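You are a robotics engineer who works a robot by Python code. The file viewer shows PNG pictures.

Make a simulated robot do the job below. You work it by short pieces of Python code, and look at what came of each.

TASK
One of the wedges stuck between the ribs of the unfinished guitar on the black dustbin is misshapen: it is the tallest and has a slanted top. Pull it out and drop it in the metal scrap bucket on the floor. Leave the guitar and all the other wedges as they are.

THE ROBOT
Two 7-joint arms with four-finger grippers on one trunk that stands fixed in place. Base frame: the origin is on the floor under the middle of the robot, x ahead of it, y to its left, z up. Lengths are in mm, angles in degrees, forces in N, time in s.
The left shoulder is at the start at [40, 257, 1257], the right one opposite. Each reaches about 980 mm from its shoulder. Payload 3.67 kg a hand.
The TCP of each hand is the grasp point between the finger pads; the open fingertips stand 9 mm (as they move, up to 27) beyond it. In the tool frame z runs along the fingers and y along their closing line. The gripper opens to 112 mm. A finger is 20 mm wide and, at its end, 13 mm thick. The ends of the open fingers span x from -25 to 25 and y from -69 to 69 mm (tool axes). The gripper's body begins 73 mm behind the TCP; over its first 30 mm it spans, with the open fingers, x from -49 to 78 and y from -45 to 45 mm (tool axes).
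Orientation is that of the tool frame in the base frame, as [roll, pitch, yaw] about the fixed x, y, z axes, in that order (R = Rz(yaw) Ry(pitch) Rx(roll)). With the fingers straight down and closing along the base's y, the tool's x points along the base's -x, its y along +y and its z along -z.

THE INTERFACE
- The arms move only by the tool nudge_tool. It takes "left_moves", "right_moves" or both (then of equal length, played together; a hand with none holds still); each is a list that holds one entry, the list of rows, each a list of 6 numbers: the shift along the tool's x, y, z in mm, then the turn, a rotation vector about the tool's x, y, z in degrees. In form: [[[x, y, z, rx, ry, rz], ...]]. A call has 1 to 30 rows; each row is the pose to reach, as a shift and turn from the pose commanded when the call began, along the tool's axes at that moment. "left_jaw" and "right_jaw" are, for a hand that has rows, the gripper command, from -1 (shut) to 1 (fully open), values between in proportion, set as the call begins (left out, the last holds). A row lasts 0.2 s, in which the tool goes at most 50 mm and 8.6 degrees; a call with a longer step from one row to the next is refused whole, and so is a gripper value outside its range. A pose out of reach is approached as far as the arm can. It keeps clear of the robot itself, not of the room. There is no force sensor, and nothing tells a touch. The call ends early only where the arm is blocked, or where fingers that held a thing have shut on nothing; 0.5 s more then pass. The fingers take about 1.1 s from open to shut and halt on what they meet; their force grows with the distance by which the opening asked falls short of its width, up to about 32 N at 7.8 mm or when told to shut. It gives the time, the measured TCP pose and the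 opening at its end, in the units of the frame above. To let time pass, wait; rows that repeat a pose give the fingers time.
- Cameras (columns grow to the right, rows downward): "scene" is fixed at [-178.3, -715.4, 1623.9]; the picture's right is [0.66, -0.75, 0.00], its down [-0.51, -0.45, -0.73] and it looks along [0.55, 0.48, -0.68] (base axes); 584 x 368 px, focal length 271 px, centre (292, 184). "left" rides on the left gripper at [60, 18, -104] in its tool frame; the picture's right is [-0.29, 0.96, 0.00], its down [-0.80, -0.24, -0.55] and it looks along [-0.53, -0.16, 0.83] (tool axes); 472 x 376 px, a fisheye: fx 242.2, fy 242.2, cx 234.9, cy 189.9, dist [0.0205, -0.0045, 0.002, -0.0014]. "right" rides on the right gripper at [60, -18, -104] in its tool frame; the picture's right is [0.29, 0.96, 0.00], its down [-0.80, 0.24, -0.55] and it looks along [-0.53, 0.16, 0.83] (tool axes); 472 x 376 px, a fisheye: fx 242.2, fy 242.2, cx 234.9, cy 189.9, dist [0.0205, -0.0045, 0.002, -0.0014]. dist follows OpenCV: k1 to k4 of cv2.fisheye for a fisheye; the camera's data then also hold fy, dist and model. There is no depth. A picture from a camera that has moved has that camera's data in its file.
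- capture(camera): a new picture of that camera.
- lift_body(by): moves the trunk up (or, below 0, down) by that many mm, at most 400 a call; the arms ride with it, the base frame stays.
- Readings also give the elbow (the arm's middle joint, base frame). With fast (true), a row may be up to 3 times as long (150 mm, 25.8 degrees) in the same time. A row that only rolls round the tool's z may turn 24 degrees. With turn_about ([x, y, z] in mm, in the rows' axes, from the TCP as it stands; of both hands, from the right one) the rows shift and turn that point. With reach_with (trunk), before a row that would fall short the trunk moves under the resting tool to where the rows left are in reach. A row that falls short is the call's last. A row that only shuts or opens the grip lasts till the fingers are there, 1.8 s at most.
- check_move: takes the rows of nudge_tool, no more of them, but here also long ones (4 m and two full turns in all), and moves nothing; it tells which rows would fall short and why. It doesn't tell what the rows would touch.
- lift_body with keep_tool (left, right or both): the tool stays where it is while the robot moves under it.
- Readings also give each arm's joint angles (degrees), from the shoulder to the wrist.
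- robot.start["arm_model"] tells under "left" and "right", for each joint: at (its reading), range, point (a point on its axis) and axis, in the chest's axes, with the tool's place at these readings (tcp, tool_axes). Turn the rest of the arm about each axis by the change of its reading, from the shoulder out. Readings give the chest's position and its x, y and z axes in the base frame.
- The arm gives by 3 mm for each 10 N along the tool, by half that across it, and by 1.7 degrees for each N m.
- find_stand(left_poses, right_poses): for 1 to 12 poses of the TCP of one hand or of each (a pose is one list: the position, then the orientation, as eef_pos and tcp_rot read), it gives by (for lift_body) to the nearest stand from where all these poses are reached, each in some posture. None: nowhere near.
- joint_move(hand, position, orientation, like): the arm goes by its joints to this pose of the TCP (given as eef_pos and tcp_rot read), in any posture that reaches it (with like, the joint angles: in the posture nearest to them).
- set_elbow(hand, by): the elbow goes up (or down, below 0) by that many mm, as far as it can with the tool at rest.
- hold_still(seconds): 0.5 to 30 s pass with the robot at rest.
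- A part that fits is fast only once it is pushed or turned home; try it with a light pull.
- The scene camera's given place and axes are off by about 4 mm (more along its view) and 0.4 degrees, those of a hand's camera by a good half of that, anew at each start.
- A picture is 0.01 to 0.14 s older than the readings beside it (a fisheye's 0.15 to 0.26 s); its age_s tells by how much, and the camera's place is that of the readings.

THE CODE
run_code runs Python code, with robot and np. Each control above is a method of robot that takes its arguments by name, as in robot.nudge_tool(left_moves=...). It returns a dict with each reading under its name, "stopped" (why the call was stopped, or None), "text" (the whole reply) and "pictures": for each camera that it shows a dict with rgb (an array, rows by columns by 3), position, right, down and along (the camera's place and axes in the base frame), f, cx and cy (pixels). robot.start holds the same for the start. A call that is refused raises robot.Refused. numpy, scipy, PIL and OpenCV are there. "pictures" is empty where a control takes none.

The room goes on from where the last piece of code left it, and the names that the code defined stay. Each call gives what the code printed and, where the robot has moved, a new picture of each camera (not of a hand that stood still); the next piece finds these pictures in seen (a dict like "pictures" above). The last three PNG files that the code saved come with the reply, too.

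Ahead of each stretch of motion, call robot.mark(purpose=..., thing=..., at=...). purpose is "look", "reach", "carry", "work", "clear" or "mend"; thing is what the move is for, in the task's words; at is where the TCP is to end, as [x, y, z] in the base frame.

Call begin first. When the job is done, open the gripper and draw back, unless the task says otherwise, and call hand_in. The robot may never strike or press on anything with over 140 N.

Request:
begin()

```text
The code runs in /workdir/runs/start0.
clock: 0.0
left_eef_pos: [344.3, 365.5, 1204.9]
left_tcp_rot: [-180.0, 0.1, -180.0]
left_finger_gap: 112.0
left_joint angles: [32.4, 100.8, -6.1, 132.7, -64.6, 102.6, -138.1]
left_elbow: [34.7, 602.4, 1326.1]
right_eef_pos: [345.3, -412.8, 1287.5]
right_tcp_rot: [180.0, 0.0, 180.0]
right_finger_gap: 112.0
right_joint angles: [30.8, 109.4, 1.2, 121.9, 123.1, -107.3, 31.8]
right_elbow: [8.8, -588.1, 1373.7]
trunk travel left (down, up): [-378.0, 136.0]
chest position: [2.6, -1.1, 1255.9]
chest axes: [[1.0, -0.0002, -0.0023], [0.0002, 1.0, 0.0001], [0.0023, -0.0001, 1.0]]
at 0 s; pictures: scene, right, left
```

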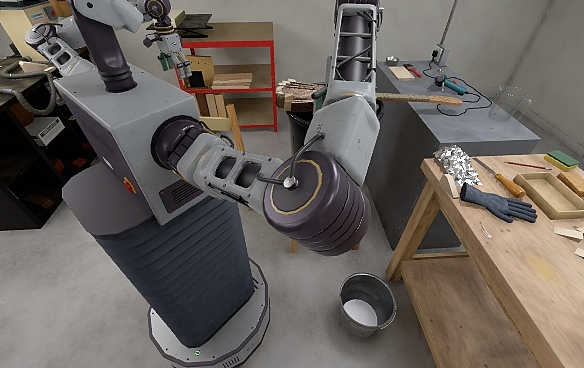

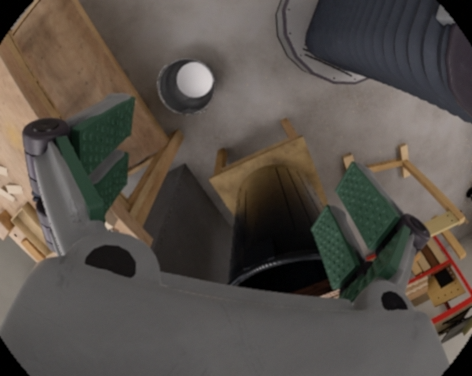

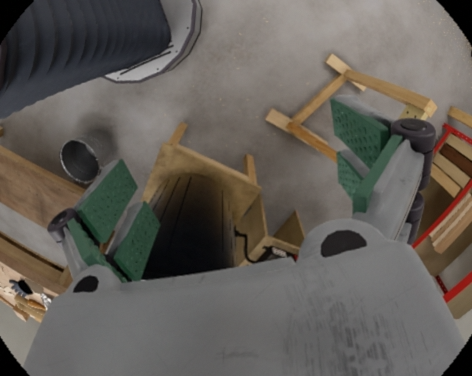

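```python
from PIL import Image
import cv2
s=robot.start
print(s.keys())
for k,v in s.items():
    if k!='pictures': print(k,v)
for k,p in s['pictures'].items():
    print(k,{a:b for a,b in p.items() if a!='rgb'})
def save(p,name,box=None,sc=3):
    im=Image.fromarray(p['rgb'])
    if box: im=im.crop(box)
    im=im.resize((int(im.width*sc),int(im.height*sc)),Image.LANCZOS); im.save(name)
P0=s['pictures']
save(P0['scene'],'a.png',(240,20,500,200),5)
save(P0['right'],'b.png',None,2.5)
save(P0['left'],'c.png',None,2.5)
```

```text
dict_keys(['stopped', 'text', 'clock', 'left_eef_pos', 'left_tcp_rot', 'left_finger_gap', 'left_joint angles', 'left_elbow', 'right_eef_pos', 'right_tcp_rot', 'right_finger_gap', 'right_joint angles', 'right_elbow', 'trunk travel left (down, up)', 'chest position', 'chest axes', 'pictures', 'arm_model'])
stopped None
text clock: 0.0
left_eef_pos: [344.3, 365.5, 1204.9]
left_tcp_rot: [-180.0, 0.1, -180.0]
left_finger_gap: 112.0
left_joint angles: [32.4, 100.8, -6.1, 132.7, -64.6, 102.6, -138.1]
left_elbow: [34.7, 602.4, 1326.1]
right_eef_pos: [345.3, -412.8, 1287.5]
right_tcp_rot: [180.0, 0.0, 180.0]
right_finger_gap: 112.0
right_joint angles: [30.8, 109.4, 1.2, 121.9, 123.1, -107.3, 31.8]
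right_elbow: [8.8, -588.1, 1373.7]
trunk travel left (down, up): [-378.0, 136.0]
chest position: [2.6, -1.1, 1255.9]
chest axes: [[1.0, -0.0002, -0.0023], [0.0002, 1.0, 0.0001], [0.0023, -0.0001, 1.0]]
clock 0.0
left_eef_pos [344.3, 365.5, 1204.9]
left_tcp_rot [-180.0, 0.1, -180.0]
left_finger_gap 112.0
left_joint angles [32.4, 100.8, -6.1, 132.7, -64.6, 102.6, -138.1]
left_elbow [34.7, 602.4, 1326.1]
right_eef_pos [345.3, -412.8, 1287.5]
right_tcp_rot [180.0, 0.0, 180.0]
right_finger_gap 112.0
right_joint angles [30.8, 109.4, 1.2, 121.9, 123.1, -107.3, 31.8]
right_elbow [8.8, -588.1, 1373.7]
trunk travel left (down, up) [-378.0, 136.0]
chest position [2.6, -1.1, 1255.9]
chest axes [[1.0, -0.0002, -0.0023], [0.0002, 1.0, 0.0001], [0.0023, -0.0001, 1.0]]
arm_model {'left': {'at': [32.44, 100.85, -6.06, 132.71, -64.61, 102.62, -138.07], 'range': [[-66.0, 170.0], [-23.0, 147.0], [-147.0, 147.0], [2.0, 144.0], [-164.0, 164.0], [-115.0, 115.0], [-172.0, 172.0]], 'point': [[37.1, 181.2, 1.0], [37.1, 256.6, 1.0], [26.4, 360.2, 17.7], [30.4, 602.5, 71.2], [140.4, 542.9, 113.1], [337.5, 365.9, 173.3], [337.7, 365.9, 118.3]], 'axis': [[0.0, -1.0, 0.0001], [0.8428, 0.0, 0.5383], [0.1013, -0.9821, -0.1586], [0.4366, 0.1871, -0.88], [-0.7256, 0.6515, -0.2215], [0.6677, 0.7444, 0.0023], [-0.0038, 0.0004, 1.0]], 'slides': [False, False, False, False, False, False, False], 'tcp': [338.4, 365.9, -48.2], 'tool_axes': [[-1.0, -0.0006, -0.0038], [-0.0006, 1.0, -0.0004], [0.0038, -0.0004, -1.0]]}, 'right': {'at': [30.8, 109.39, 1.17, 121.89, 123.05, -107.27, 31.81], 'range': [[-66.0, 170.0], [-23.0, 147.0], [-147.0, 147.0], [2.0, 144.0], [-164.0, 164.0], [-115.0, 115.0], [-172.0, 172.0]], 'point': [[37.1, -181.0, 1.0], [37.1, -256.4, 1.0], [19.1, -355.9, 31.1], [4.6, -587.7, 118.3], [117.9,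 -549.1, 173.5], [338.0, -412.1, 255.0], [338.2, -412.2, 200.0]], 'axis': [[0.0, -1.0, 0.0001], [-0.8578, 0.0, -0.514], [-0.1707, -0.9432, 0.2849], [-0.5022, 0.332, 0.7984], [0.8099, 0.5041, 0.2999], [0.5278, -0.8494, 0.0021], [0.0037, -0.0001, -1.0]], 'slides': [False, False, False, False, False, False, False], 'tcp': [338.8, -412.2, 33.5], 'tool_axes': [[-1.0, -0.0008, -0.0037], [-0.0008, 1.0, -0.0001], [0.0037, -0.0001, -1.0]]}}
scene {'position': array([-178.3, -715.4, 1623.9]), 'right': array([ 0.6605, -0.7509,  0.    ]), 'down': array([-0.5125, -0.4508, -0.7308]), 'along': array([ 0.5487,  0.4827, -0.6826]), 'f': 271.3, 'cx': 292.0, 'cy': 184.0, 'age_s': 0.062}
right {'position': array([ 284.7, -430.9, 1390. ]), 'right': array([-2.888e-01,  9.574e-01, -3.000e-04]), 'down': array([0.7976, 0.2408, 0.553 ]), 'along': array([ 0.5295,  0.1594, -0.8332]), 'f': 242.2, 'cx': 234.9, 'cy': 189.9, 'fy': 242.2, 'dist': array([ 0.0205, -0.0045,  0.002 , -0.0014]), 'model': 'fisheye', 'age_s': 0.184}
left {'position': array([ 284.3,  385. , 1309. ]), 'right': array([2.883e-01, 9.575e-01, 2.000e-04]), 'down': array([ 0.7976, -0.2402,  0.5533]), 'along': array([ 0.5297, -0.1593, -0.8331]), 'f': 242.2, 'cx': 234.9, 'cy': 189.9, 'fy': 242.2, 'dist': array([ 0.0205, -0.0045,  0.002 , -0.0014]), 'model': 'fisheye', 'age_s': 0.197}
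at 0 s; pictures: a.png, b.png, c.png
```

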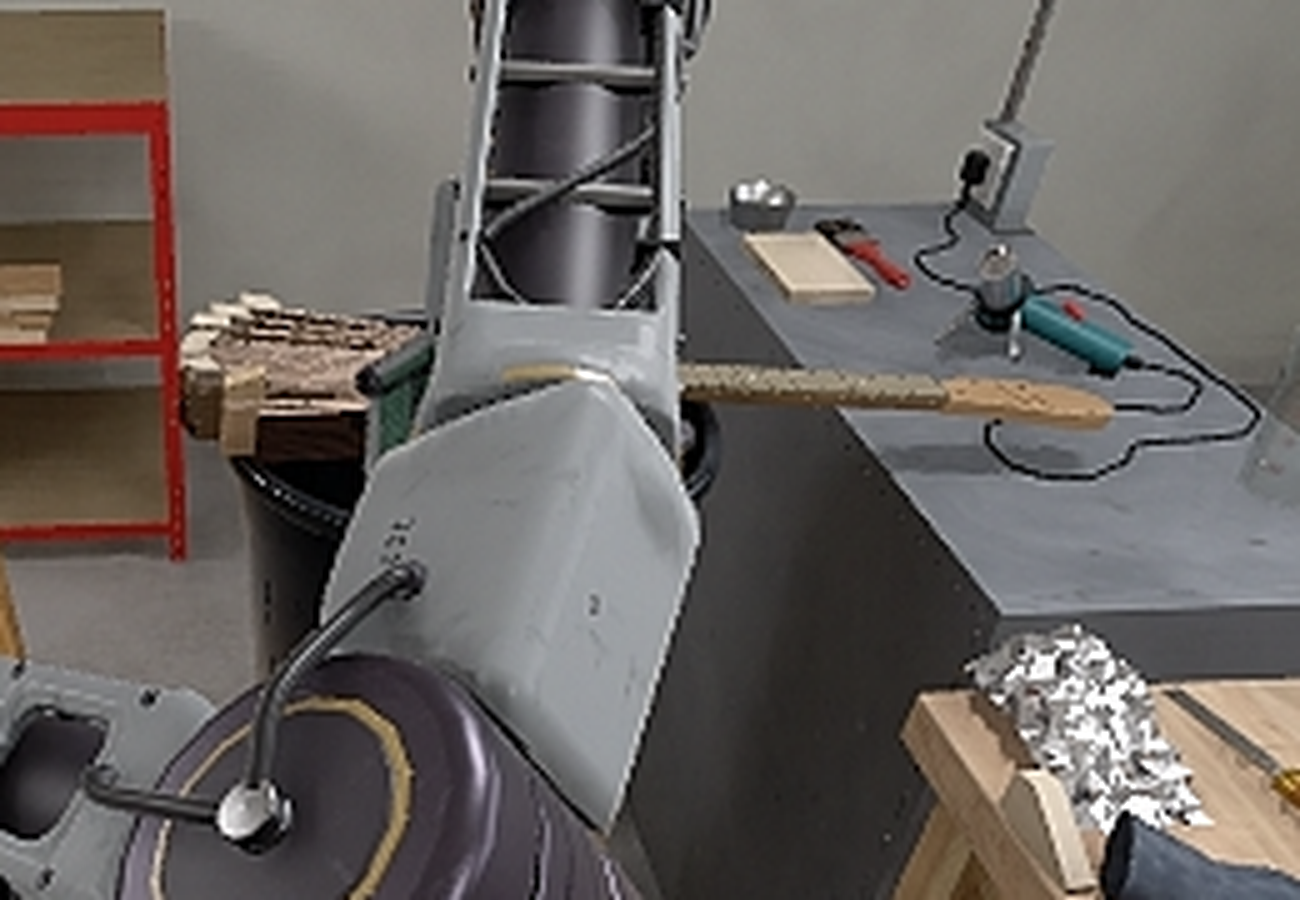

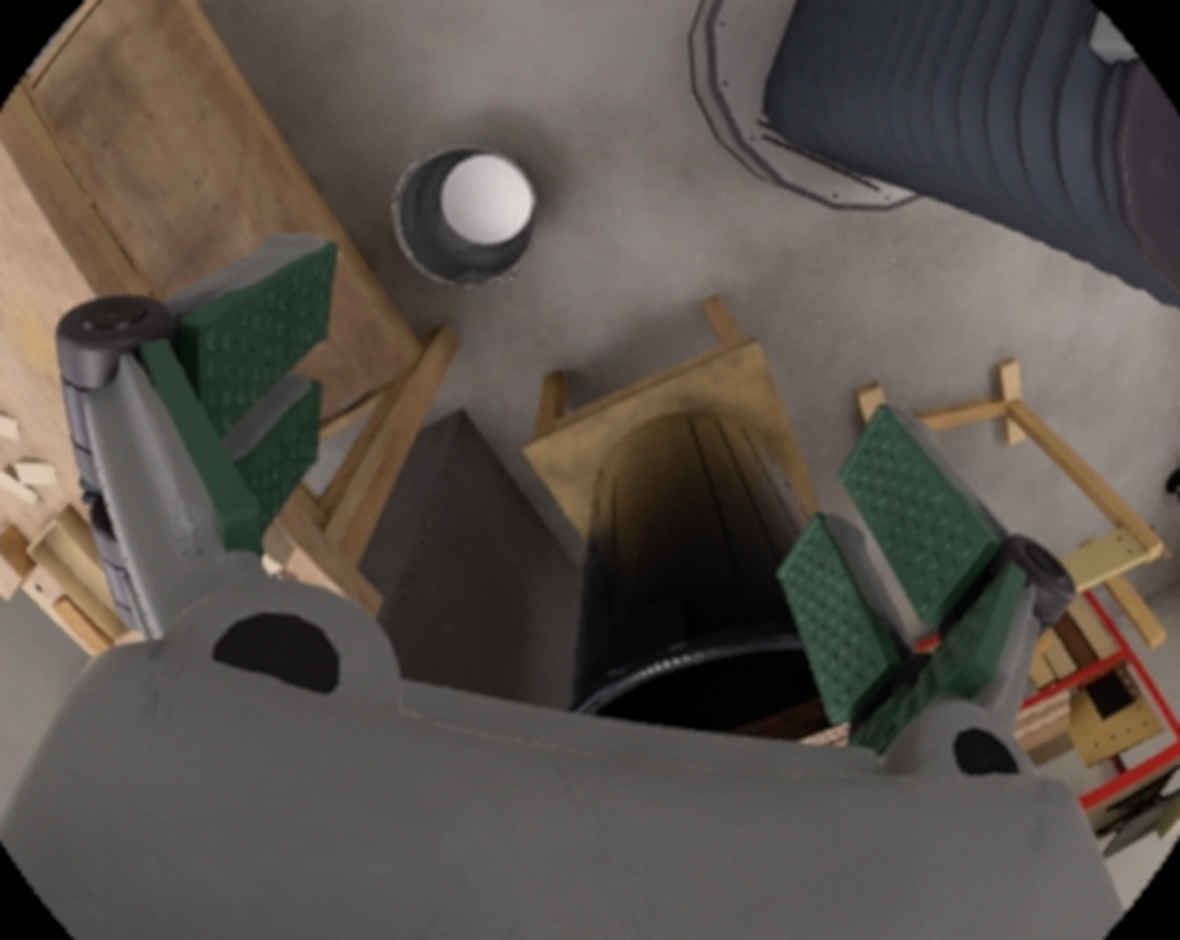

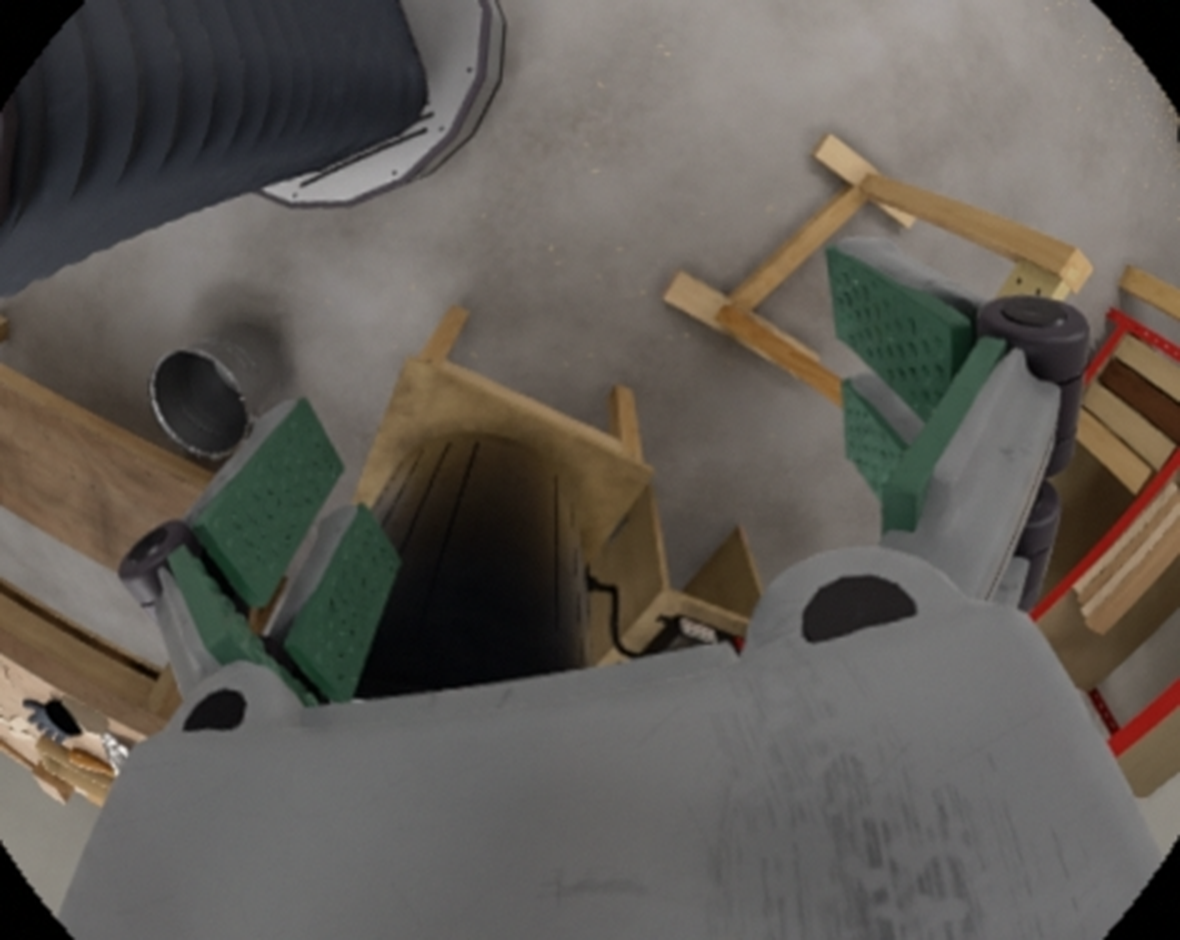

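```python
from scipy.spatial.transform import Rotation as Rot
def ray(p,u,v):
    x=(u-p['cx'])/p['f']; y=(v-p['cy'])/p.get('fy',p['f'])
    if p.get('model')=='fisheye':
        td=np.hypot(x,y); k=p['dist']; t=td
        for _ in range(20):
            t=td/(1+k[0]*t**2+k[1]*t**4+k[2]*t**6+k[3]*t**8)
        d=np.array([np.sin(t)*x/max(td,1e-9),np.sin(t)*y/max(td,1e-9),np.cos(t)])
    else:
        d=np.array([x,y,1.]); d/=np.linalg.norm(d)
    return np.array(p['position'],float), d[0]*np.array(p['right'])+d[1]*np.array(p['down'])+d[2]*np.array(p['along'])
def proj(p,X):
    X=np.asarray(X,float)-p['position']
    x=X@p['right'];y=X@p['down'];z=X@p['along']
    if p.get('model')=='fisheye':
        r=np.hypot(x,y);t=np.arctan2(r,z);k=p['dist']
        td=t*(1+k[0]*t**2+k[1]*t**4+k[2]*t**6+k[3]*t**8)
        return np.stack([p['cx']+p['f']*td*x/np.maximum(r,1e-9),p['cy']+p['fy']*td*y/np.maximum(r,1e-9)],-1)
    return np.stack([p['cx']+p['f']*x/z,p['cy']+p['f']*y/z],-1)
def tri(*obs):
    A=np.zeros((3,3));b=np.zeros(3);rs=[ray(*o) for o in obs]
    for o,d in rs:
        M=np.eye(3)-np.outer(d,d);A+=M;b+=M@o
    X=np.linalg.solve(A,b)
    return X.round(1),[round(float(np.linalg.norm(np.cross(X-o,d))),1) for o,d in rs]
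def atz(p,u,v,z):
    o,d=ray(p,u,v);return (o+d*(z-o[2])/d[2]).round(1)
S,R,L=P0['scene'],P0['right'],P0['left']
print('bucket rim',tri((S,368,300),(R,464/2.5,215/2.5),(L,200/2.5,402/2.5)))
print('bucket bottom',tri((S,359,316),(R,487/2.5,199/2.5)))
print('stool corner',tri((R,757/2.5,340/2.5),(L,652/2.5,470/2.5)))
print('stool corner',tri((R,525/2.5,447/2.5),(L,410/2.5,360/2.5)))
for z in (900,950,1000,1050,1100,1150):
    print(z,'rim S',atz(S,240+290/5,20+510/5,z),atz(S,240+235/5,20+460/5,z),atz(S,240+720/5,20+440/5,z),'rim R',atz(R,660/2.5,665/2.5,z),atz(R,580/2.5,710/2.5,z),atz(R,790/2.5,642/2.5,z))
for z in (1000,1050,1100,1150):
    print(z,[atz(S,240+a/5,20+b/5,z) for a,b in ((245,375),(200,340),(260,300),(360,410),(690,380),(1110,410))])
save(S,'a.png',(265,65,335,125),14)
save(S,'b.png',None,2.5)
```

```text
bucket rim (array([ 528.5, -602.4,  237.6]), [9.3, 6.3, 4.0])
bucket bottom (array([ 516.3, -593.1,   55.2]), [6.0, 6.0])
stool corner (array([773.2, 192.1, 245.3]), [221.5, 221.5])
stool corner (array([ 831.1, -261.4,  131.7]), [213.7, 213.7])
900 rim S [777.   83.6 900. ] [818.  197.4 900. ] [1209.7 -178.6  900. ] rim R [ 850.  -162.9  900. ] [ 977.1 -232.8  900. ] [767.5 -13.8 900. ]
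950 rim S [711.1  28.5 950. ] [749.2 134.4 950. ] [1113.8 -215.7  950. ] rim R [ 792.3 -190.3  950. ] [ 906.5 -253.   950. ] [718.2 -56.4 950. ]
1000 rim S [ 645.1  -26.7 1000. ] [ 680.4   71.3 1000. ] [1017.9 -252.8 1000. ] rim R [ 734.6 -217.6 1000. ] [ 835.8 -273.2 1000. ] [ 668.9  -98.9 1000. ]
1050 rim S [ 579.1  -81.9 1050. ] [ 611.6    8.3 1050. ] [ 922.1 -289.9 1050. ] rim R [ 676.9 -245.  1050. ] [ 765.1 -293.5 1050. ] [ 619.7 -141.5 1050. ]
1100 rim S [ 513.1 -137.1 1100. ] [ 542.7  -54.8 1100. ] [ 826.2 -326.9 1100. ] rim R [ 619.3 -272.3 1100. ] [ 694.5 -313.7 1100. ] [ 570.4 -184.  1100. ]
1150 rim S [ 447.1 -192.3 1150. ] [ 473.9 -117.8 1150. ] [ 730.3 -364.  1150. ] rim R [ 561.6 -299.6 1150. ] [ 623.8 -333.9 1150. ] [ 521.2 -226.6 1150. ]
1000 [array([ 821.3,  184.7, 1000. ]), array([ 852.9,  278.5, 1000. ]), array([ 976.9,  300.8, 1000. ]), array([ 838.2,   46.2, 1000. ]), array([1116., -168., 1000.]), array([1331.7, -514.8, 1000. ])]
1050 [array([ 741.2,  112.5, 1050. ]), array([ 770.3,  198.8, 1050. ]), array([ 884.3,  219.4, 1050. ]), array([ 756.8,  -14.9, 1050. ]), array([1012.3, -211.9, 1050. ]), array([1210.7, -530.9, 1050. ])]
1100 [array([ 661.1,   40.4, 1100. ]), array([ 687.6,  119.2, 1100. ]), array([ 791.7,  137.9, 1100. ]), array([ 675.3,  -75.9, 1100. ]), array([ 908.5, -255.8, 1100. ]), array([1089.7, -547. , 1100. ])]
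1150 [array([ 581. ,  -31.7, 1150. ]), array([ 605. ,   39.5, 1150. ]), array([ 699.1,   56.5, 1150. ]), array([ 593.8, -136.9, 1150. ]), array([ 804.8, -299.6, 1150. ]), array([ 968.7, -563.1, 1150. ])]
at 0 s; pictures: a.png, b.png
```

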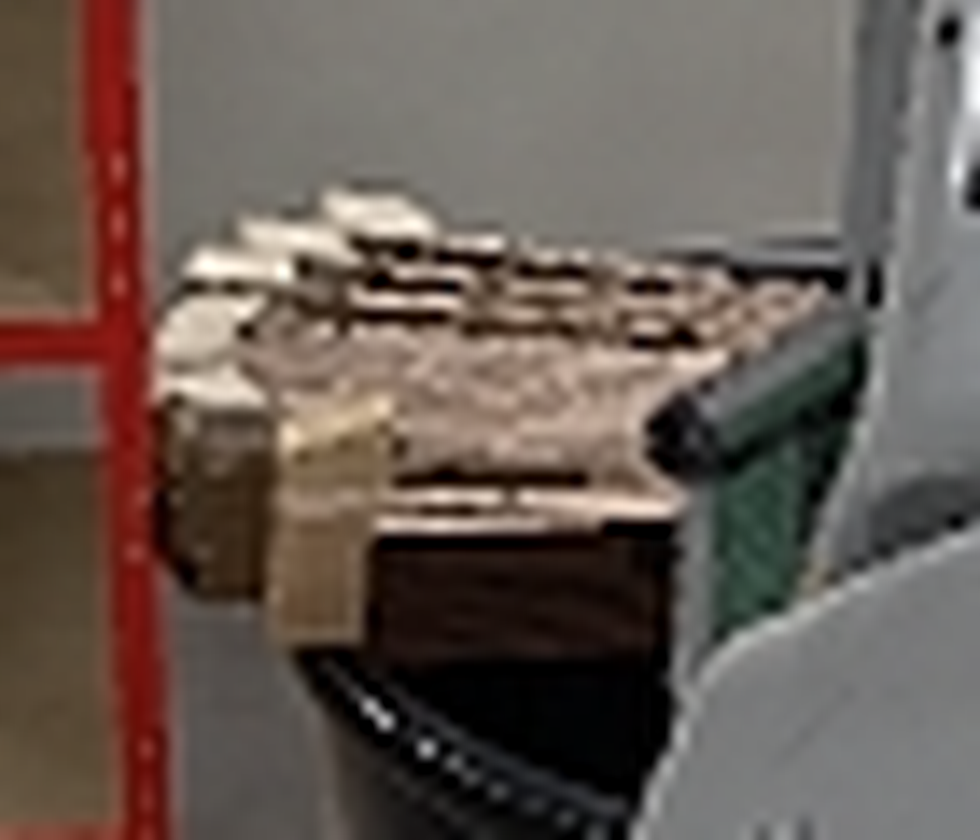

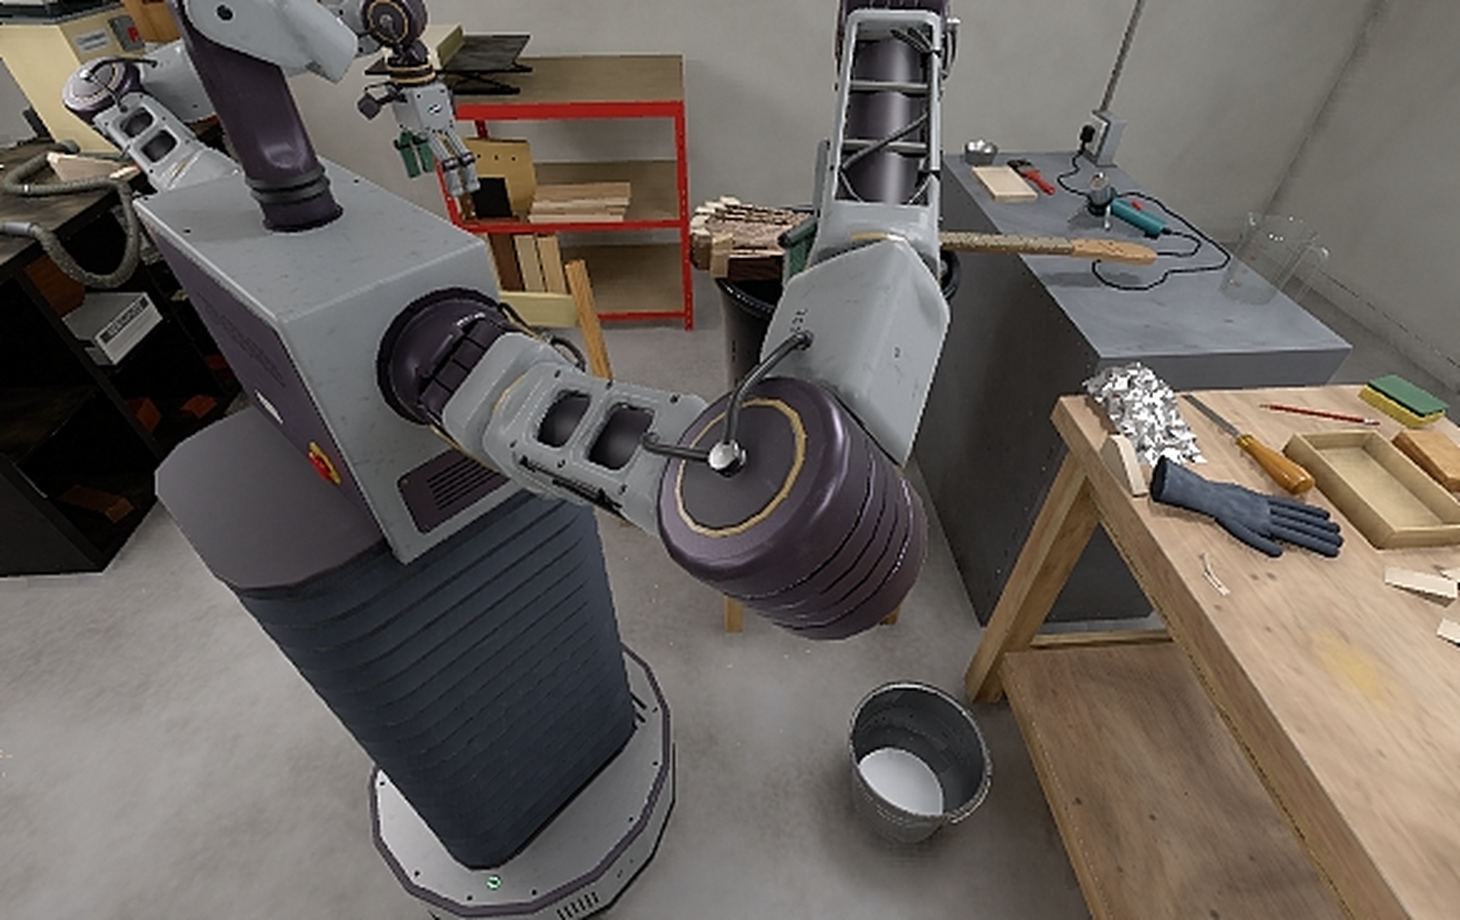

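```python
from PIL import ImageDraw
def view(p,name,box,sc,pts=(),lines=()):
    im=Image.fromarray(p['rgb']).crop(box); im=im.resize((int(im.width*sc),int(im.height*sc)),Image.BICUBIC)
    d=ImageDraw.Draw(im)
    f=lambda X:tuple((proj(p,X)+0.5-np.array(box[:2]))*sc)
    for i,X in enumerate(pts):
        u,v=f(X); d.ellipse((u-3,v-3,u+3,v+3),outline='cyan'); d.text((u+4,v),str(i),fill='cyan')
    for A,B in lines: d.line([f(A),f(B)],fill='cyan')
    im.save(name)
def px(box,sc,a,b): return (box[0]+a/sc-0.5,box[1]+b/sc-0.5)
u,v=px((265,65),14,335,420)
pts=[atz(S,u,v,z) for z in (1040,1060,1080,1100,1120,1140)]
print(pts)
view(R,'a.png',(280,230,472,350),6,pts)
# bench
print('bench corner',tri((S,1058/2.5,398/2.5),(R,382/2.5,605/2.5)))
for z in (850,900): print(atz(S,1058/2.5,398/2.5,z),atz(S,1380/2.5,915/2.5,z))
print('bench foot',atz(S,975/2.5,700/2.5,0))
cur={'r':robot.start}
def Rm(e): return Rot.from_euler('xyz',e,degrees=True)
DOWN=Rm([180,0,180])
def ori(yaw,tilt=0): # tilt: fingers lean away from the camera side
    return Rot.from_euler('z',yaw,degrees=True)*Rot.from_euler('y',-tilt,degrees=True)*DOWN
def campose(pos,Rr,hand='right'):
    p0=P0[hand];R0=Rm(robot.start[hand+'_tcp_rot']);t0=np.array(robot.start[hand+'_eef_pos'])
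    D=Rr*R0.inv();q=dict(p0)
    q['position']=np.array(pos)+D.apply(p0['position']-t0)
    for k in('right','down','along'): q[k]=D.apply(p0[k])
    return q
W=[atz(S,*px((265,65),14,a,b),1090) for a,b in((335,460),(210,390),(205,330),(235,265),(295,240),(380,215))]
print(W)
view(campose([545,-30,1250],ori(-10,10)),'b.png',(0,0,472,376),2,W)
view(campose([540,-100,1260],ori(0,10)),'c.png',(0,0,472,376),2,W)
```

```text
[array([ 759.4,  132.7, 1040. ]), array([ 727.3,  103.7, 1060. ]), array([ 695.2,   74.6, 1080. ]), array([ 663.1,   45.6, 1100. ]), array([ 631. ,   16.5, 1120. ]), array([ 598.8,  -12.5, 1140. ])]
bench corner (array([ 855.6, -525.8,  911.5]), [15.2, 15.2])
[ 971.6 -513.3  850. ] [  374.6 -1071.3   850. ]
[ 897.3 -526.4  900. ] [  338.9 -1048.3   900. ]
bench foot [ 867.2 -625.8   -0. ]
[array([ 658. ,   41.2, 1090. ]), array([ 668.8,  105. , 1090. ]), array([ 701. ,  137.5, 1090. ]), array([ 745.8,  165.8, 1090. ]), array([ 774.9,  164.5, 1090. ]), array([ 810.4,  156.7, 1090. ])]
at 0 s; pictures: a.png, b.png, c.png
```

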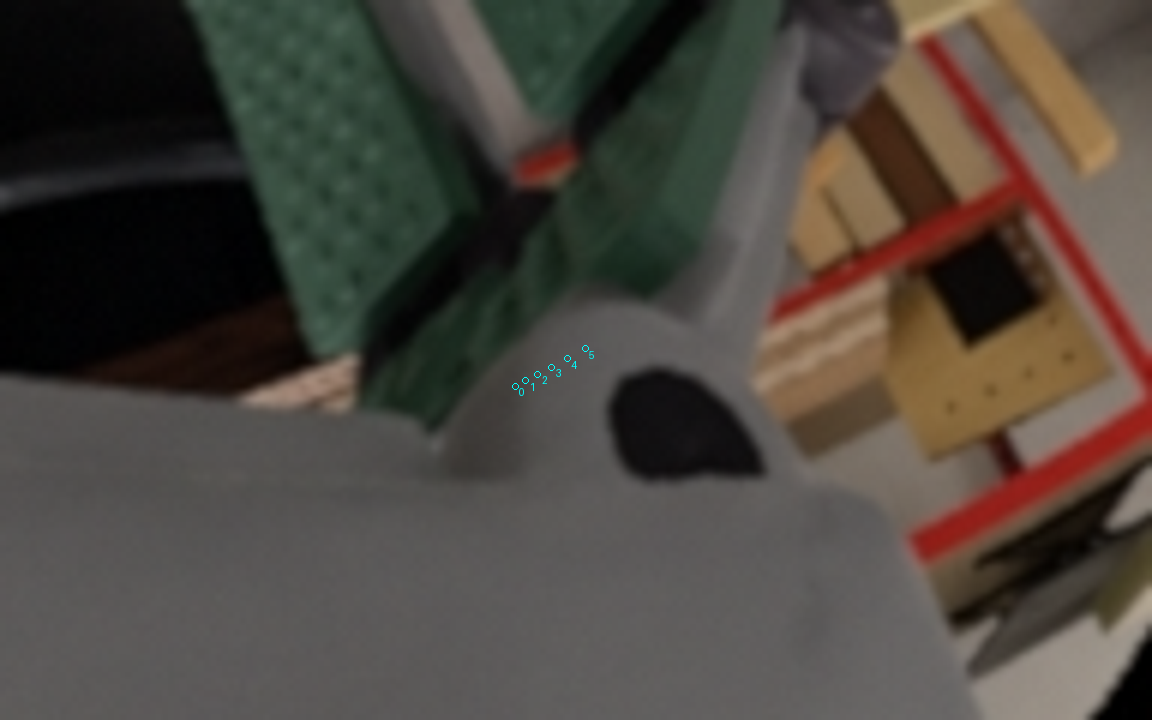

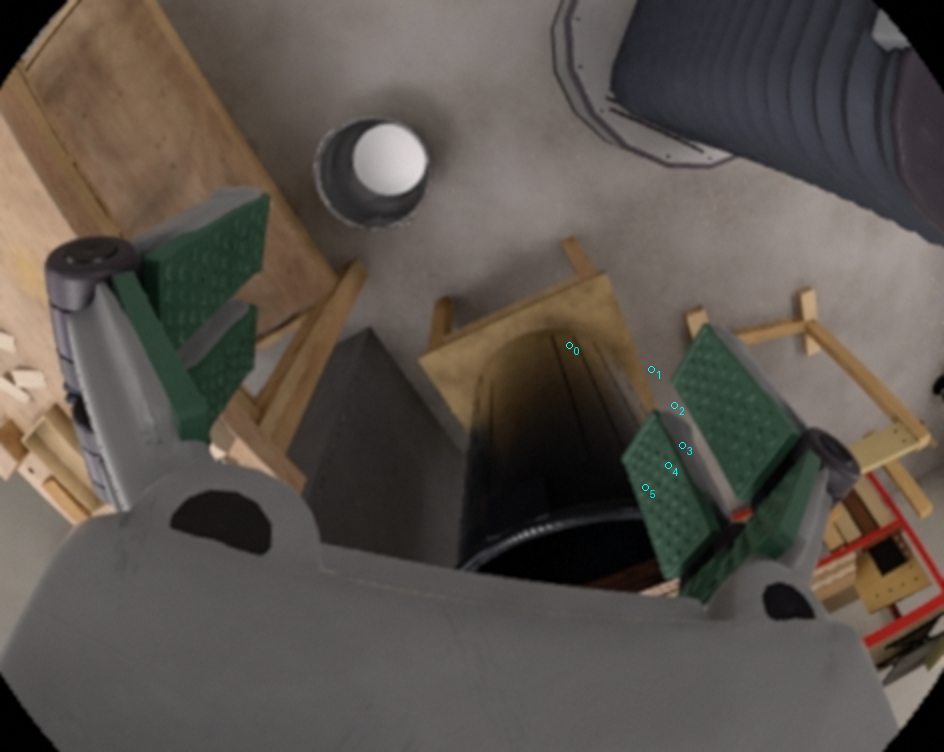

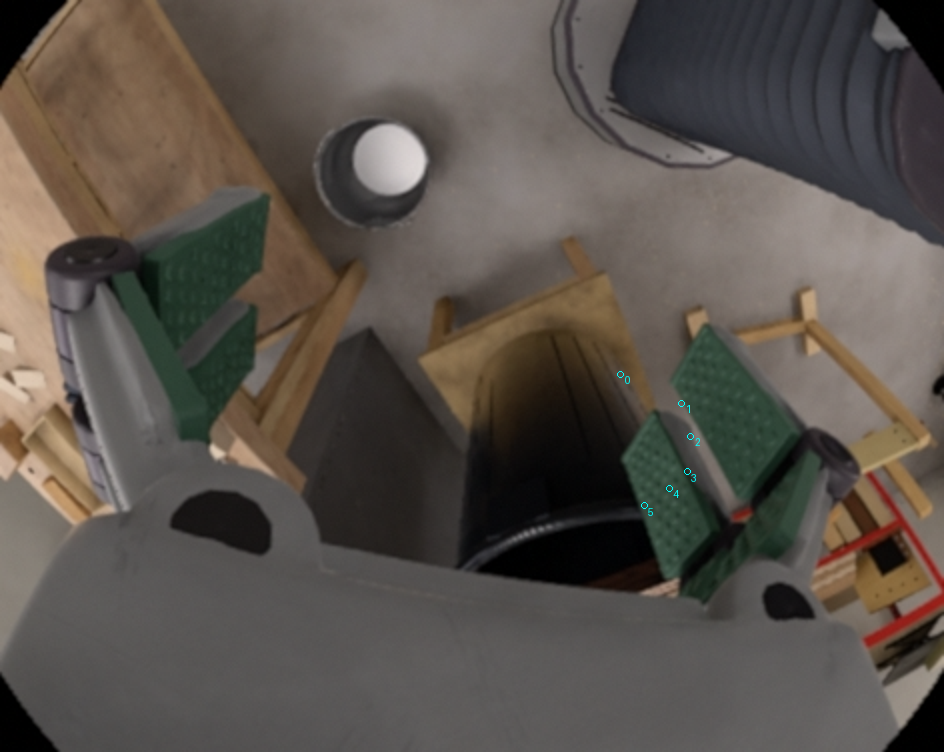

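```python
from scipy.spatial.transform import Slerp
cmd={'p':np.array(robot.start['right_eef_pos']),'R':Rm(robot.start['right_tcp_rot'])}
def torows(poses):
    p0,R0=cmd['p'],cmd['R']
    return [[float(x) for x in np.r_[R0.inv().apply(np.array(p)-p0),(R0.inv()*Rr).as_rotvec(degrees=True)]] for p,Rr in poses]
def line(p1,R1,step=40,ang=7,ease=True):
    p0,R0=cmd['p'],cmd['R'];p1=np.array(p1,float)
    rv=(R1*R0.inv()).as_rotvec()
    k=1.35 if ease else 1
    n=max(1,int(np.ceil(k*max(np.linalg.norm(p1-p0)/step,np.degrees(np.linalg.norm(rv))/ang))))
    t=np.arange(1,n+1)/n
    if ease: t=t-0.35*np.sin(2*np.pi*t)/(2*np.pi)
    return [(p0+(p1-p0)*a,Rot.from_rotvec(rv*a)*R0) for a in t]
def go(poses,jaw=None,**kw):
    if jaw is not None: kw['right_jaw']=jaw
    r=robot.nudge_tool(right_moves=[torows(poses)],**kw)
    print(r['text']);cur['r']=r
    if r['stopped']:
        cmd['p']=np.array(r['right_eef_pos']);cmd['R']=Rm(r['right_tcp_rot'])
    else: cmd['p'],cmd['R']=np.array(poses[-1][0]),poses[-1][1]
    return r
def chk(poses): 
    r=robot.check_move(right_moves=[torows(poses)]);print(r['text']);return r
T1=[585,20,1225];R1=ori(0,10)
view(campose(T1,R1),'b.png',(0,0,472,376),2,W)
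chk(line(T1,R1));
```

```text
right hand would fall short: row 13, 14, 15, 16, 17 (row 13: joint 2 at its end (1 is at the shoulder); short by 15.0 mm and 0.0 degrees; another posture of the arm reaches the last pose; with reach_with the robot looks for a place from which the rows are in reach)
at 0 s; pictures: scene, b.png
```

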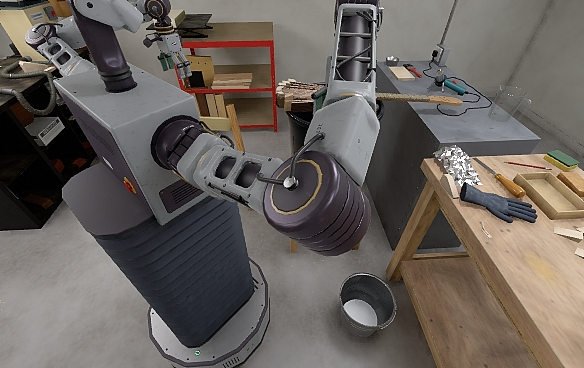

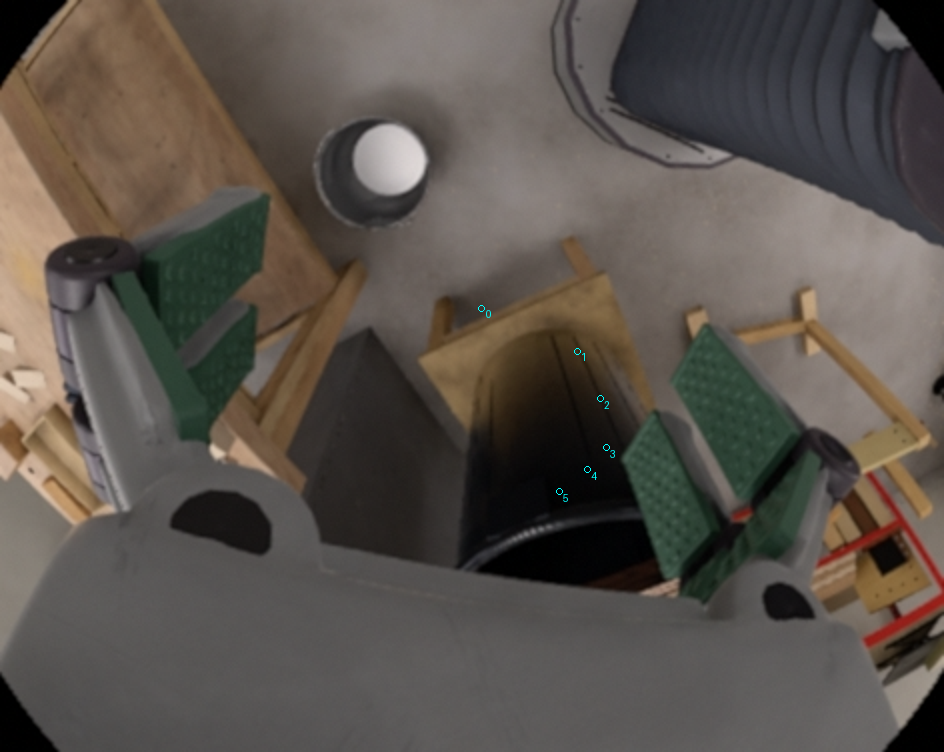

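```python
from scipy.optimize import least_squares
AM=robot.start['arm_model']
CH=np.array(robot.start['chest position']);CA=np.array(robot.start['chest axes']).T
def fk(q,hand='right',dz=0):
    m=AM[hand];T=np.eye(4);pts=[]
    for i in range(7):
        p=np.array(m['point'][i]);a=np.array(m['axis'][i]);a=a/np.linalg.norm(a)
        pts.append(T[:3,:3]@p+T[:3,3])
        Ri=Rot.from_rotvec(a*np.radians(q[i]-m['at'][i])).as_matrix()
        A=np.eye(4);A[:3,:3]=Ri;A[:3,3]=p-Ri@p;T=T@A
    tcp=T[:3,:3]@np.array(m['tcp'])+T[:3,3]
    Rt=T[:3,:3]@np.array(m['tool_axes']).T
    c=CH+[0,0,dz]
    return c+CA@tcp,Rot.from_matrix(CA@Rt),[c+CA@p for p in pts]
def ik(p,Rr,q0,hand='right',dz=0,fix=None):
    rg=np.array(AM[hand]['range'])
    def f(q):
        t,Rt,_=fk(q,hand,dz)
        e=np.r_[t-p,5*(Rt*Rr.inv()).as_rotvec(degrees=True),0.002*(q-q0)]
        if fix: e=np.r_[e,(q[fix[0]]-fix[1])]
        return e
    s=least_squares(f,np.clip(q0,rg[:,0]+.1,rg[:,1]-.1),bounds=(rg[:,0],rg[:,1]))
    return s.x,np.linalg.norm(s.fun[:6])
q0=np.array(robot.start['right_joint angles'])
for dz in (0,130):
  for tgt,Rr in (([585,20,1225],ori(0,10)),([660,45,1090],ori(-60)),([660,45,1200],ori(-60)),([660,45,1200],ori(30))):
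    print(dz,tgt)
    q=q0.copy()
    for j2 in (130,110,90,70,50,30,10):
        q,e=ik(np.array(tgt),Rr,q,dz=dz,fix=(1,j2))
        print('  ',q.round(0),round(e,1),fk(q,dz=dz)[2][3].round(0))
```

```text
0 [585, 20, 1225]
   [-66. 147.  86. 101. 101. -82.  67.] 76.7 [ 326. -422. 1382.]
   [-66. 147.  86. 101. 101. -82.  67.] 76.7 [ 326. -422. 1382.]
   [-66. 147.  86. 101. 101. -82.  67.] 76.7 [ 326. -422. 1382.]
   [-66. 147.  86. 101. 101. -82.  67.] 76.7 [ 326. -422. 1382.]
   [-66. 147.  86. 101. 101. -82.  67.] 76.7 [ 326. -422. 1382.]
   [-66. 147.  86. 101. 101. -82.  67.] 76.7 [ 326. -422. 1382.]
   [-66. 147.  86. 101. 101. -82.  67.] 76.7 [ 326. -422. 1382.]
0 [660, 45, 1090]
   [-66. 147.  69.  97. 108. -64. 120.] 141.5 [ 329. -424. 1373.]
   [-66. 147.  69.  97. 108. -64. 120.] 141.5 [ 329. -424. 1373.]
   [-66. 147.  69.  97. 108. -64. 120.] 141.5 [ 329. -424. 1373.]
   [-66. 147.  69.  97. 108. -64. 120.] 141.5 [ 329. -424. 1373.]
   [-66. 147.  69.  97. 108. -64. 120.] 141.5 [ 329. -424. 1373.]
   [-66. 147.  69.  97. 108. -64. 120.] 141.5 [ 329. -424. 1373.]
   [-66. 147.  69.  97. 108. -64. 120.] 141.5 [ 329. -424. 1373.]
0 [660, 45, 1200]
   [-66. 147.  80.  93. 109. -76. 119.] 138.3 [ 327. -422. 1378.]
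   [-66. 147.  80.  93. 109. -76. 119.] 138.3 [ 327. -422. 1378.]
   [-66. 147.  80.  93. 109. -76. 119.] 138.3 [ 327. -422. 1378.]
   [-66. 147.  80.  93. 109. -76. 119.] 138.3 [ 327. -422. 1378.]
   [-66. 147.  80.  93. 109. -76. 119.] 138.3 [ 327. -422. 1378.]
   [-66. 147.  80.  93. 109. -76. 119.] 138.3 [ 327. -422. 1378.]
   [-66. 147.  80.  93. 109. -76. 119.] 138.3 [ 327. -422. 1378.]
0 [660, 45, 1200]
   [-66. 147.  80.  93. 109. -76.  29.] 138.4 [ 327. -422. 1378.]
   [-66. 147.  80.  93. 109. -76.  29.] 138.4 [ 327. -422. 1378.]
   [-66. 147.  80.  93. 109. -76.  29.] 138.4 [ 327. -422. 1378.]
   [-66. 147.  80.  93. 109. -76.  29.] 138.4 [ 327. -422. 1378.]
   [-66. 147.  80.  93. 109. -76.  29.] 138.4 [ 327. -422. 1378.]
   [-66. 147.  80.  93. 109. -76.  29.] 138.4 [ 327. -422. 1378.]
   [-66. 147.  80.  93. 109. -76.  29.] 138.4 [ 327. -422. 1378.]
130 [585, 20, 1225]
   [-66. 147.  72. 106.  98. -68.  70.] 77.9 [ 328. -423. 1504.]
   [-66. 147.  72. 106.  98. -68.  70.] 77.9 [ 328. -423. 1504.]
   [-66. 147.  72. 106.  98. -68.  70.] 77.9 [ 328. -423. 1504.]
   [-66. 147.  72. 106.  98. -68.  70.] 77.9 [ 328. -423. 1504.]
   [-66. 147.  72. 106.  98. -68.  70.] 77.9 [ 328. -423. 1504.]
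   [-66. 147.  72. 106.  98. -68.  70.] 77.9 [ 328. -423. 1504.]
   [-66. 147.  72. 106.  98. -68.  70.] 77.9 [ 328. -423. 1504.]
130 [660, 45, 1090]
   [-66. 147.  57. 102. 105. -50. 121.] 168.7 [ 330. -426. 1496.]
   [-66. 147.  57. 102. 105. -50. 121.] 168.7 [ 330. -426. 1496.]
   [-66. 147.  57. 102. 105. -50. 121.] 168.7 [ 330. -426. 1496.]
   [-66. 147.  57. 102. 105. -50. 121.] 168.7 [ 330. -426. 1496.]
   [-66. 147.  57. 102. 105. -50. 121.] 168.7 [ 330. -426. 1496.]
   [-66. 147.  57. 102. 105. -50. 121.] 168.7 [ 330. -426. 1496.]
   [-66. 147.  57. 102. 105. -50. 121.] 168.7 [ 330. -426. 1496.]
130 [660, 45, 1200]
   [-66. 147.  67.  98. 107. -62. 120.] 144.0 [ 329. -424. 1502.]
   [-66. 147.  67.  98. 107. -62. 120.] 144.0 [ 329. -424. 1502.]
   [-66. 147.  67.  98. 107. -62. 120.] 144.0 [ 329. -424. 1502.]
   [-66. 147.  67.  98. 107. -62. 120.] 144.0 [ 329. -424. 1502.]
   [-66. 147.  67.  98. 107. -62. 120.] 144.0 [ 329. -424. 1502.]
   [-66. 147.  67.  98. 107. -62. 120.] 144.0 [ 329. -424. 1502.]
   [-66. 147.  67.  98. 107. -62. 120.] 144.0 [ 329. -424. 1502.]
130 [660, 45, 1200]
   [-66. 147.  67.  98. 107. -62.  30.] 144.0 [ 329. -424. 1502.]
   [-66. 147.  67.  98. 107. -62.  30.] 144.0 [ 329. -424. 1502.]
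   [-66. 147.  67.  98. 107. -62.  30.] 144.0 [ 329. -424. 1502.]
   [-66. 147.  67.  98. 107. -62.  30.] 144.0 [ 329. -424. 1502.]
   [-66. 147.  67.  98. 107. -62.  30.] 144.0 [ 329. -424. 1502.]
   [-66. 147.  67.  98. 107. -62.  30.] 144.0 [ 329. -424. 1502.]
   [-66. 147.  67.  98. 107. -62.  30.] 144.0 [ 329. -424. 1502.]
at 0 s; pictures: none, as the robot has not moved
```

```python
qs=np.array([100,30,-70,90,110,-90,60.])
for dz in (0,):
  for tgt,Rr in (([585,20,1225],ori(0,10)),([660,45,1090],ori(-60)),([660,45,1200],ori(-60)),([660,45,1200],ori(30)),([800,160,1100],ori(-60))):
    print(dz,tgt)
    q=qs.copy()
    for j1 in (130,115,100,85,70):
        q,e=ik(np.array(tgt),Rr,q,dz=dz,fix=(0,j1))
        print('  ',q.round(0),round(e,1),fk(q,dz=dz)[2][3].round(0))
for dz in (0,-200,-370):
  for z in (300,400,600):
    print(dz,z)
    for j1 in (60,40,20):
        q,e=ik(np.array([525,-600,z]),ori(-60),np.array([40,40,-60,60,100,-50,60.]),dz=dz,fix=(0,j1))
        print('  ',q.round(0),round(e,1),fk(q,dz=dz)[2][3].round(0))
```

```text
0 [585, 20, 1225]
   [ 130.   13. -116.   83.  122.  -78.   60.] 0.0 [ 316. -307. 1471.]
   [115.  17. -96.  83. 104. -90.  65.] 0.0 [ 354. -329. 1400.]
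   [ 100.   16.  -77.   83.   88. -103.   66.] 0.0 [ 380. -324. 1324.]
   [  87.   11.  -60.   83.   72. -115.   64.] 0.4 [ 390. -297. 1253.]
   [  86.   11.  -59.   83.   71. -115.   64.] 4.2 [ 390. -297. 1247.]
0 [660, 45, 1090]
   [ 123.  -11. -147.   57.  157.  -70.   96.] 1.7 [ 340. -173. 1422.]
   [ 115.   -3. -128.   57.  133.  -76.  105.] 0.0 [ 365. -216. 1387.]
   [100.   4. -99.  57. 103. -89. 112.] 0.0 [ 388. -249. 1313.]
   [  85.    3.  -72.   57.   76. -102.  112.] 0.0 [ 392. -243. 1236.]
   [  71.   -7.  -42.   57.   42. -115.  103.] 0.2 [ 374. -195. 1164.]
0 [660, 45, 1200]
   [ 129.  -12. -147.   50.  162.  -81.   93.] 0.2 [ 320. -166. 1451.]
   [ 115.   -1. -111.   49.  122.  -91.  106.] 0.0 [ 363. -222. 1395.]
   [ 100.    1.  -80.   49.   91. -104.  110.] 0.0 [ 385. -230. 1323.]
   [  88.   -4.  -54.   50.   64. -115.  107.] 0.8 [ 389. -206. 1264.]
   [  87.   -4.  -53.   51.   62. -115.  107.] 4.6 [ 389. -208. 1259.]
0 [660, 45, 1200]
   [ 129.  -12. -147.   50.  162.  -81.    3.] 0.2 [ 320. -166. 1451.]
   [ 115.   -1. -111.   49.  122.  -91.   16.] 0.0 [ 363. -222. 1395.]
   [ 100.    1.  -80.   49.   91. -104.   20.] 0.0 [ 385. -230. 1323.]
   [  88.   -4.  -54.   50.   64. -115.   17.] 0.8 [ 389. -206. 1264.]
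   [  87.   -4.  -53.   51.   62. -115.   17.] 4.6 [ 389. -208. 1259.]
0 [800, 160, 1100]
   [ 102.  -23. -136.   15.  141.  -78.   93.] 92.6 [ 353. -100. 1297.]
   [ 100.  -23. -128.   13.  131.  -79.   93.] 92.2 [ 352.  -97. 1291.]
   [  97.  -23. -109.   11.  111.  -81.   94.] 91.9 [ 350.  -92. 1284.]
   [ 91. -23. -63.  12.  63. -85.  94.] 92.0 [ 351.  -94. 1280.]
   [ 89. -23. -49.  14.  49. -87.  94.] 92.3 [ 354.  -98. 1273.]
0 300
   [  36.   24. -140.   11.  164.  -21.   29.] 177.6 [ 215. -381.  976.]
   [  35.   24. -136.   10.  160.  -21.   29.] 177.5 [ 212. -379.  974.]
   [ 26.  21.  -3.  10.  30. -29.  30.] 177.5 [ 211. -379.  973.]
0 400
   [  41.   26. -141.   12.  164.  -28.   28.] 104.9 [ 234. -395.  996.]
   [  39.   27. -127.   10.  149.  -29.   29.] 104.8 [ 231. -392.  992.]
   [ 29.  23.  -0.  11.  27. -38.  29.] 104.8 [ 227. -392.  990.]
0 600
   [  60.   43. -125.   35.  131.  -42.   40.] 0.0 [ 267. -480. 1104.]
   [ 40.  45. -67.  35.  82. -54.  45.] 0.0 [ 223. -485. 1058.]
   [ 26.  30.  -0.  37.  29. -68.  35.] 2.9 [ 202. -431.  995.]
-200 300
   [  48.   29. -143.   13.  164.  -38.   27.] 40.4 [ 256. -412.  825.]
   [ 40.  30. -75.  10.  96. -43.  32.] 40.1 [ 251. -407.  817.]
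   [ 33.  25.  -0.  14.  26. -49.  29.] 40.5 [ 241. -408.  809.]
-200 400
   [  60.   43. -125.   35.  131.  -42.   40.] 0.0 [ 267. -480.  904.]
   [ 40.  45. -67.  35.  82. -54.  45.] 0.0 [ 223. -485.  858.]
   [ 26.  30.  -0.  37.  29. -68.  35.] 2.9 [ 202. -431.  795.]
-200 600
   [ 60.  72. -85.  74.  87. -65.  62.] 0.0 [ 162. -582.  990.]
   [ 40.  70. -57.  74.  79. -71.  61.] 0.0 [ 148. -578.  955.]
   [ 20.  59. -23.  74.  62. -83.  57.] 0.0 [ 133. -554.  889.]
-370 300
   [  60.   58. -103.   55.  100.  -50.   55.] 0.0 [ 220. -539.  774.]
   [ 40.  57. -66.  55.  80. -59.  55.] 0.0 [ 188. -536.  730.]
   [ 20.  41. -13.  55.  44. -76.  45.] 0.0 [ 162. -482.  643.]
-370 400
   [ 60.  70. -88.  71.  89. -62.  61.] 0.0 [ 173. -576.  811.]
   [ 40.  67. -60.  71.  79. -68.  60.] 0.0 [ 155. -571.  774.]
   [ 20.  57. -24.  71.  60. -80.  56.] 0.0 [ 137. -544.  706.]
-370 600
   [ 60.  80. -64.  85.  85. -86.  64.] 0.0 [ 125. -598.  853.]
   [ 40.  77. -40.  85.  80. -90.  64.] 0.0 [ 124. -595.  825.]
   [  21.   55.   -0.   85.   54. -109.   56.] 0.5 [ 143. -546.  712.]
at 0 s; pictures: none, as the robot has not moved
```

```python
T1=[580,10,1230];R1=ori(0,10)
q1,e=ik(np.array(T1),R1,qs,fix=(0,108));print(q1,e)
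for a in np.linspace(0,1,11):
    t,Rt,pp=fk(q0+(q1-q0)*a);print(t.round(0),Rt.apply([0,0,1]).round(2),pp[3].round(0))
print(R1.as_euler('xyz',degrees=True))
```

```text
[107.99996687  18.78787274 -86.38278295  84.5611936   96.98981416
 -96.84621664  66.41266296] 2.1498301871745913e-05
[ 341. -413. 1289.] [ 0.  0. -1.] [   7. -589. 1374.]
[ 370. -421. 1271.] [ 0.04  0.16 -0.99] [  28. -604. 1323.]
[ 405. -412. 1253.] [ 0.06  0.29 -0.96] [  62. -609. 1278.]
[ 443. -387. 1236.] [ 0.06  0.38 -0.92] [ 106. -604. 1244.]
[ 481. -345. 1225.] [ 0.04  0.44 -0.9 ] [ 157. -589. 1224.]
[ 515. -291. 1219.] [ 0.    0.46 -0.89] [ 210. -564. 1218.]
[ 542. -227. 1219.] [-0.02  0.44 -0.9 ] [ 261. -531. 1227.]
[ 560. -160. 1221.] [-0.03  0.38 -0.93] [ 304. -491. 1249.]
[ 570.  -95. 1224.] [-0.    0.28 -0.96] [ 338. -445. 1282.]
[ 575.  -37. 1227.] [ 0.06  0.15 -0.99] [ 359. -394. 1322.]
[ 580.   10. 1230.] [ 0.17  0.   -0.98] [ 365. -340. 1365.]
[180.  10. 180.]
at 0 s; pictures: none, as the robot has not moved
```

```python
robot.mark(purpose="reach",thing="the misshapen wedge",at=T1)
r=robot.joint_move(hand='right',position=T1,orientation=[180,10,180],like=[float(x) for x in q1])
print(r['text']);cur['r']=r
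cmd['p']=np.array(T1,float);cmd['R']=R1
```

```text
clock: 7.0
left_eef_pos: [343.2, 367.4, 1204.9]
left_tcp_rot: [-179.9, 0.0, -180.0]
left_finger_gap: 112.0
left_joint angles: [32.8, 100.9, -6.1, 132.9, -64.4, 102.8, -137.8]
left_elbow: [31.7, 601.0, 1326.4]
right_eef_pos: [580.0, 9.7, 1228.5]
right_tcp_rot: [179.9, 9.9, -179.9]
right_finger_gap: 112.0
right_joint angles: [105.8, 19.6, -83.1, 86.0, 94.9, -98.9, 67.0]
right_elbow: [369.6, -346.6, 1352.2]
trunk travel left (down, up): [-378.0, 136.0]
chest position: [4.8, 2.7, 1256.1]
chest axes: [[1.0, 0.0, -0.0038], [0.0, 1.0, -0.0016], [0.0038, 0.0016, 1.0]]
at 7 s; pictures: scene, right
```

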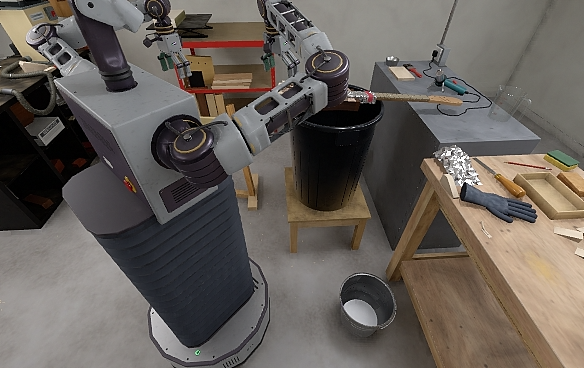

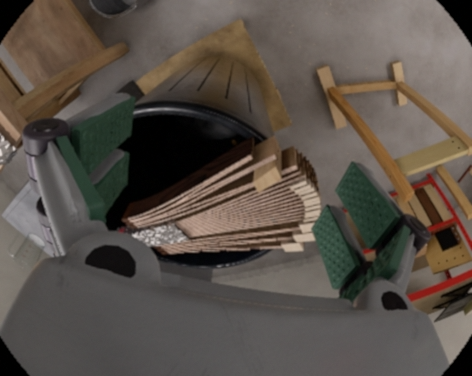

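```python
def avg(cam,n=6):
    ps=[robot.capture(camera=cam)['pictures'][cam] for _ in range(n)]
    p=dict(ps[-1]);p['rgb']=np.mean([q['rgb'].astype(float) for q in ps],0).round().astype(np.uint8);return p
A1=avg('right',3);S1=seen['scene']
print({a:b for a,b in A1.items() if a!='rgb'})
view(A1,'a.png',(220,125,340,265),8)
view(A1,'b.png',(100,90,350,290),5)
```

```text
{'position': array([ 502.1,   -8.1, 1320.7]), 'right': array([-0.288 ,  0.9565, -0.0462]), 'down': array([0.6886, 0.2404, 0.6842]), 'along': array([ 0.6656,  0.1652, -0.7279]), 'f': 242.2, 'cx': 234.9, 'cy': 189.9, 'fy': 242.2, 'dist': array([ 0.0205, -0.0045,  0.002 , -0.0014]), 'model': 'fisheye', 'age_s': 0.156}
at 7 s; pictures: a.png, b.png
```

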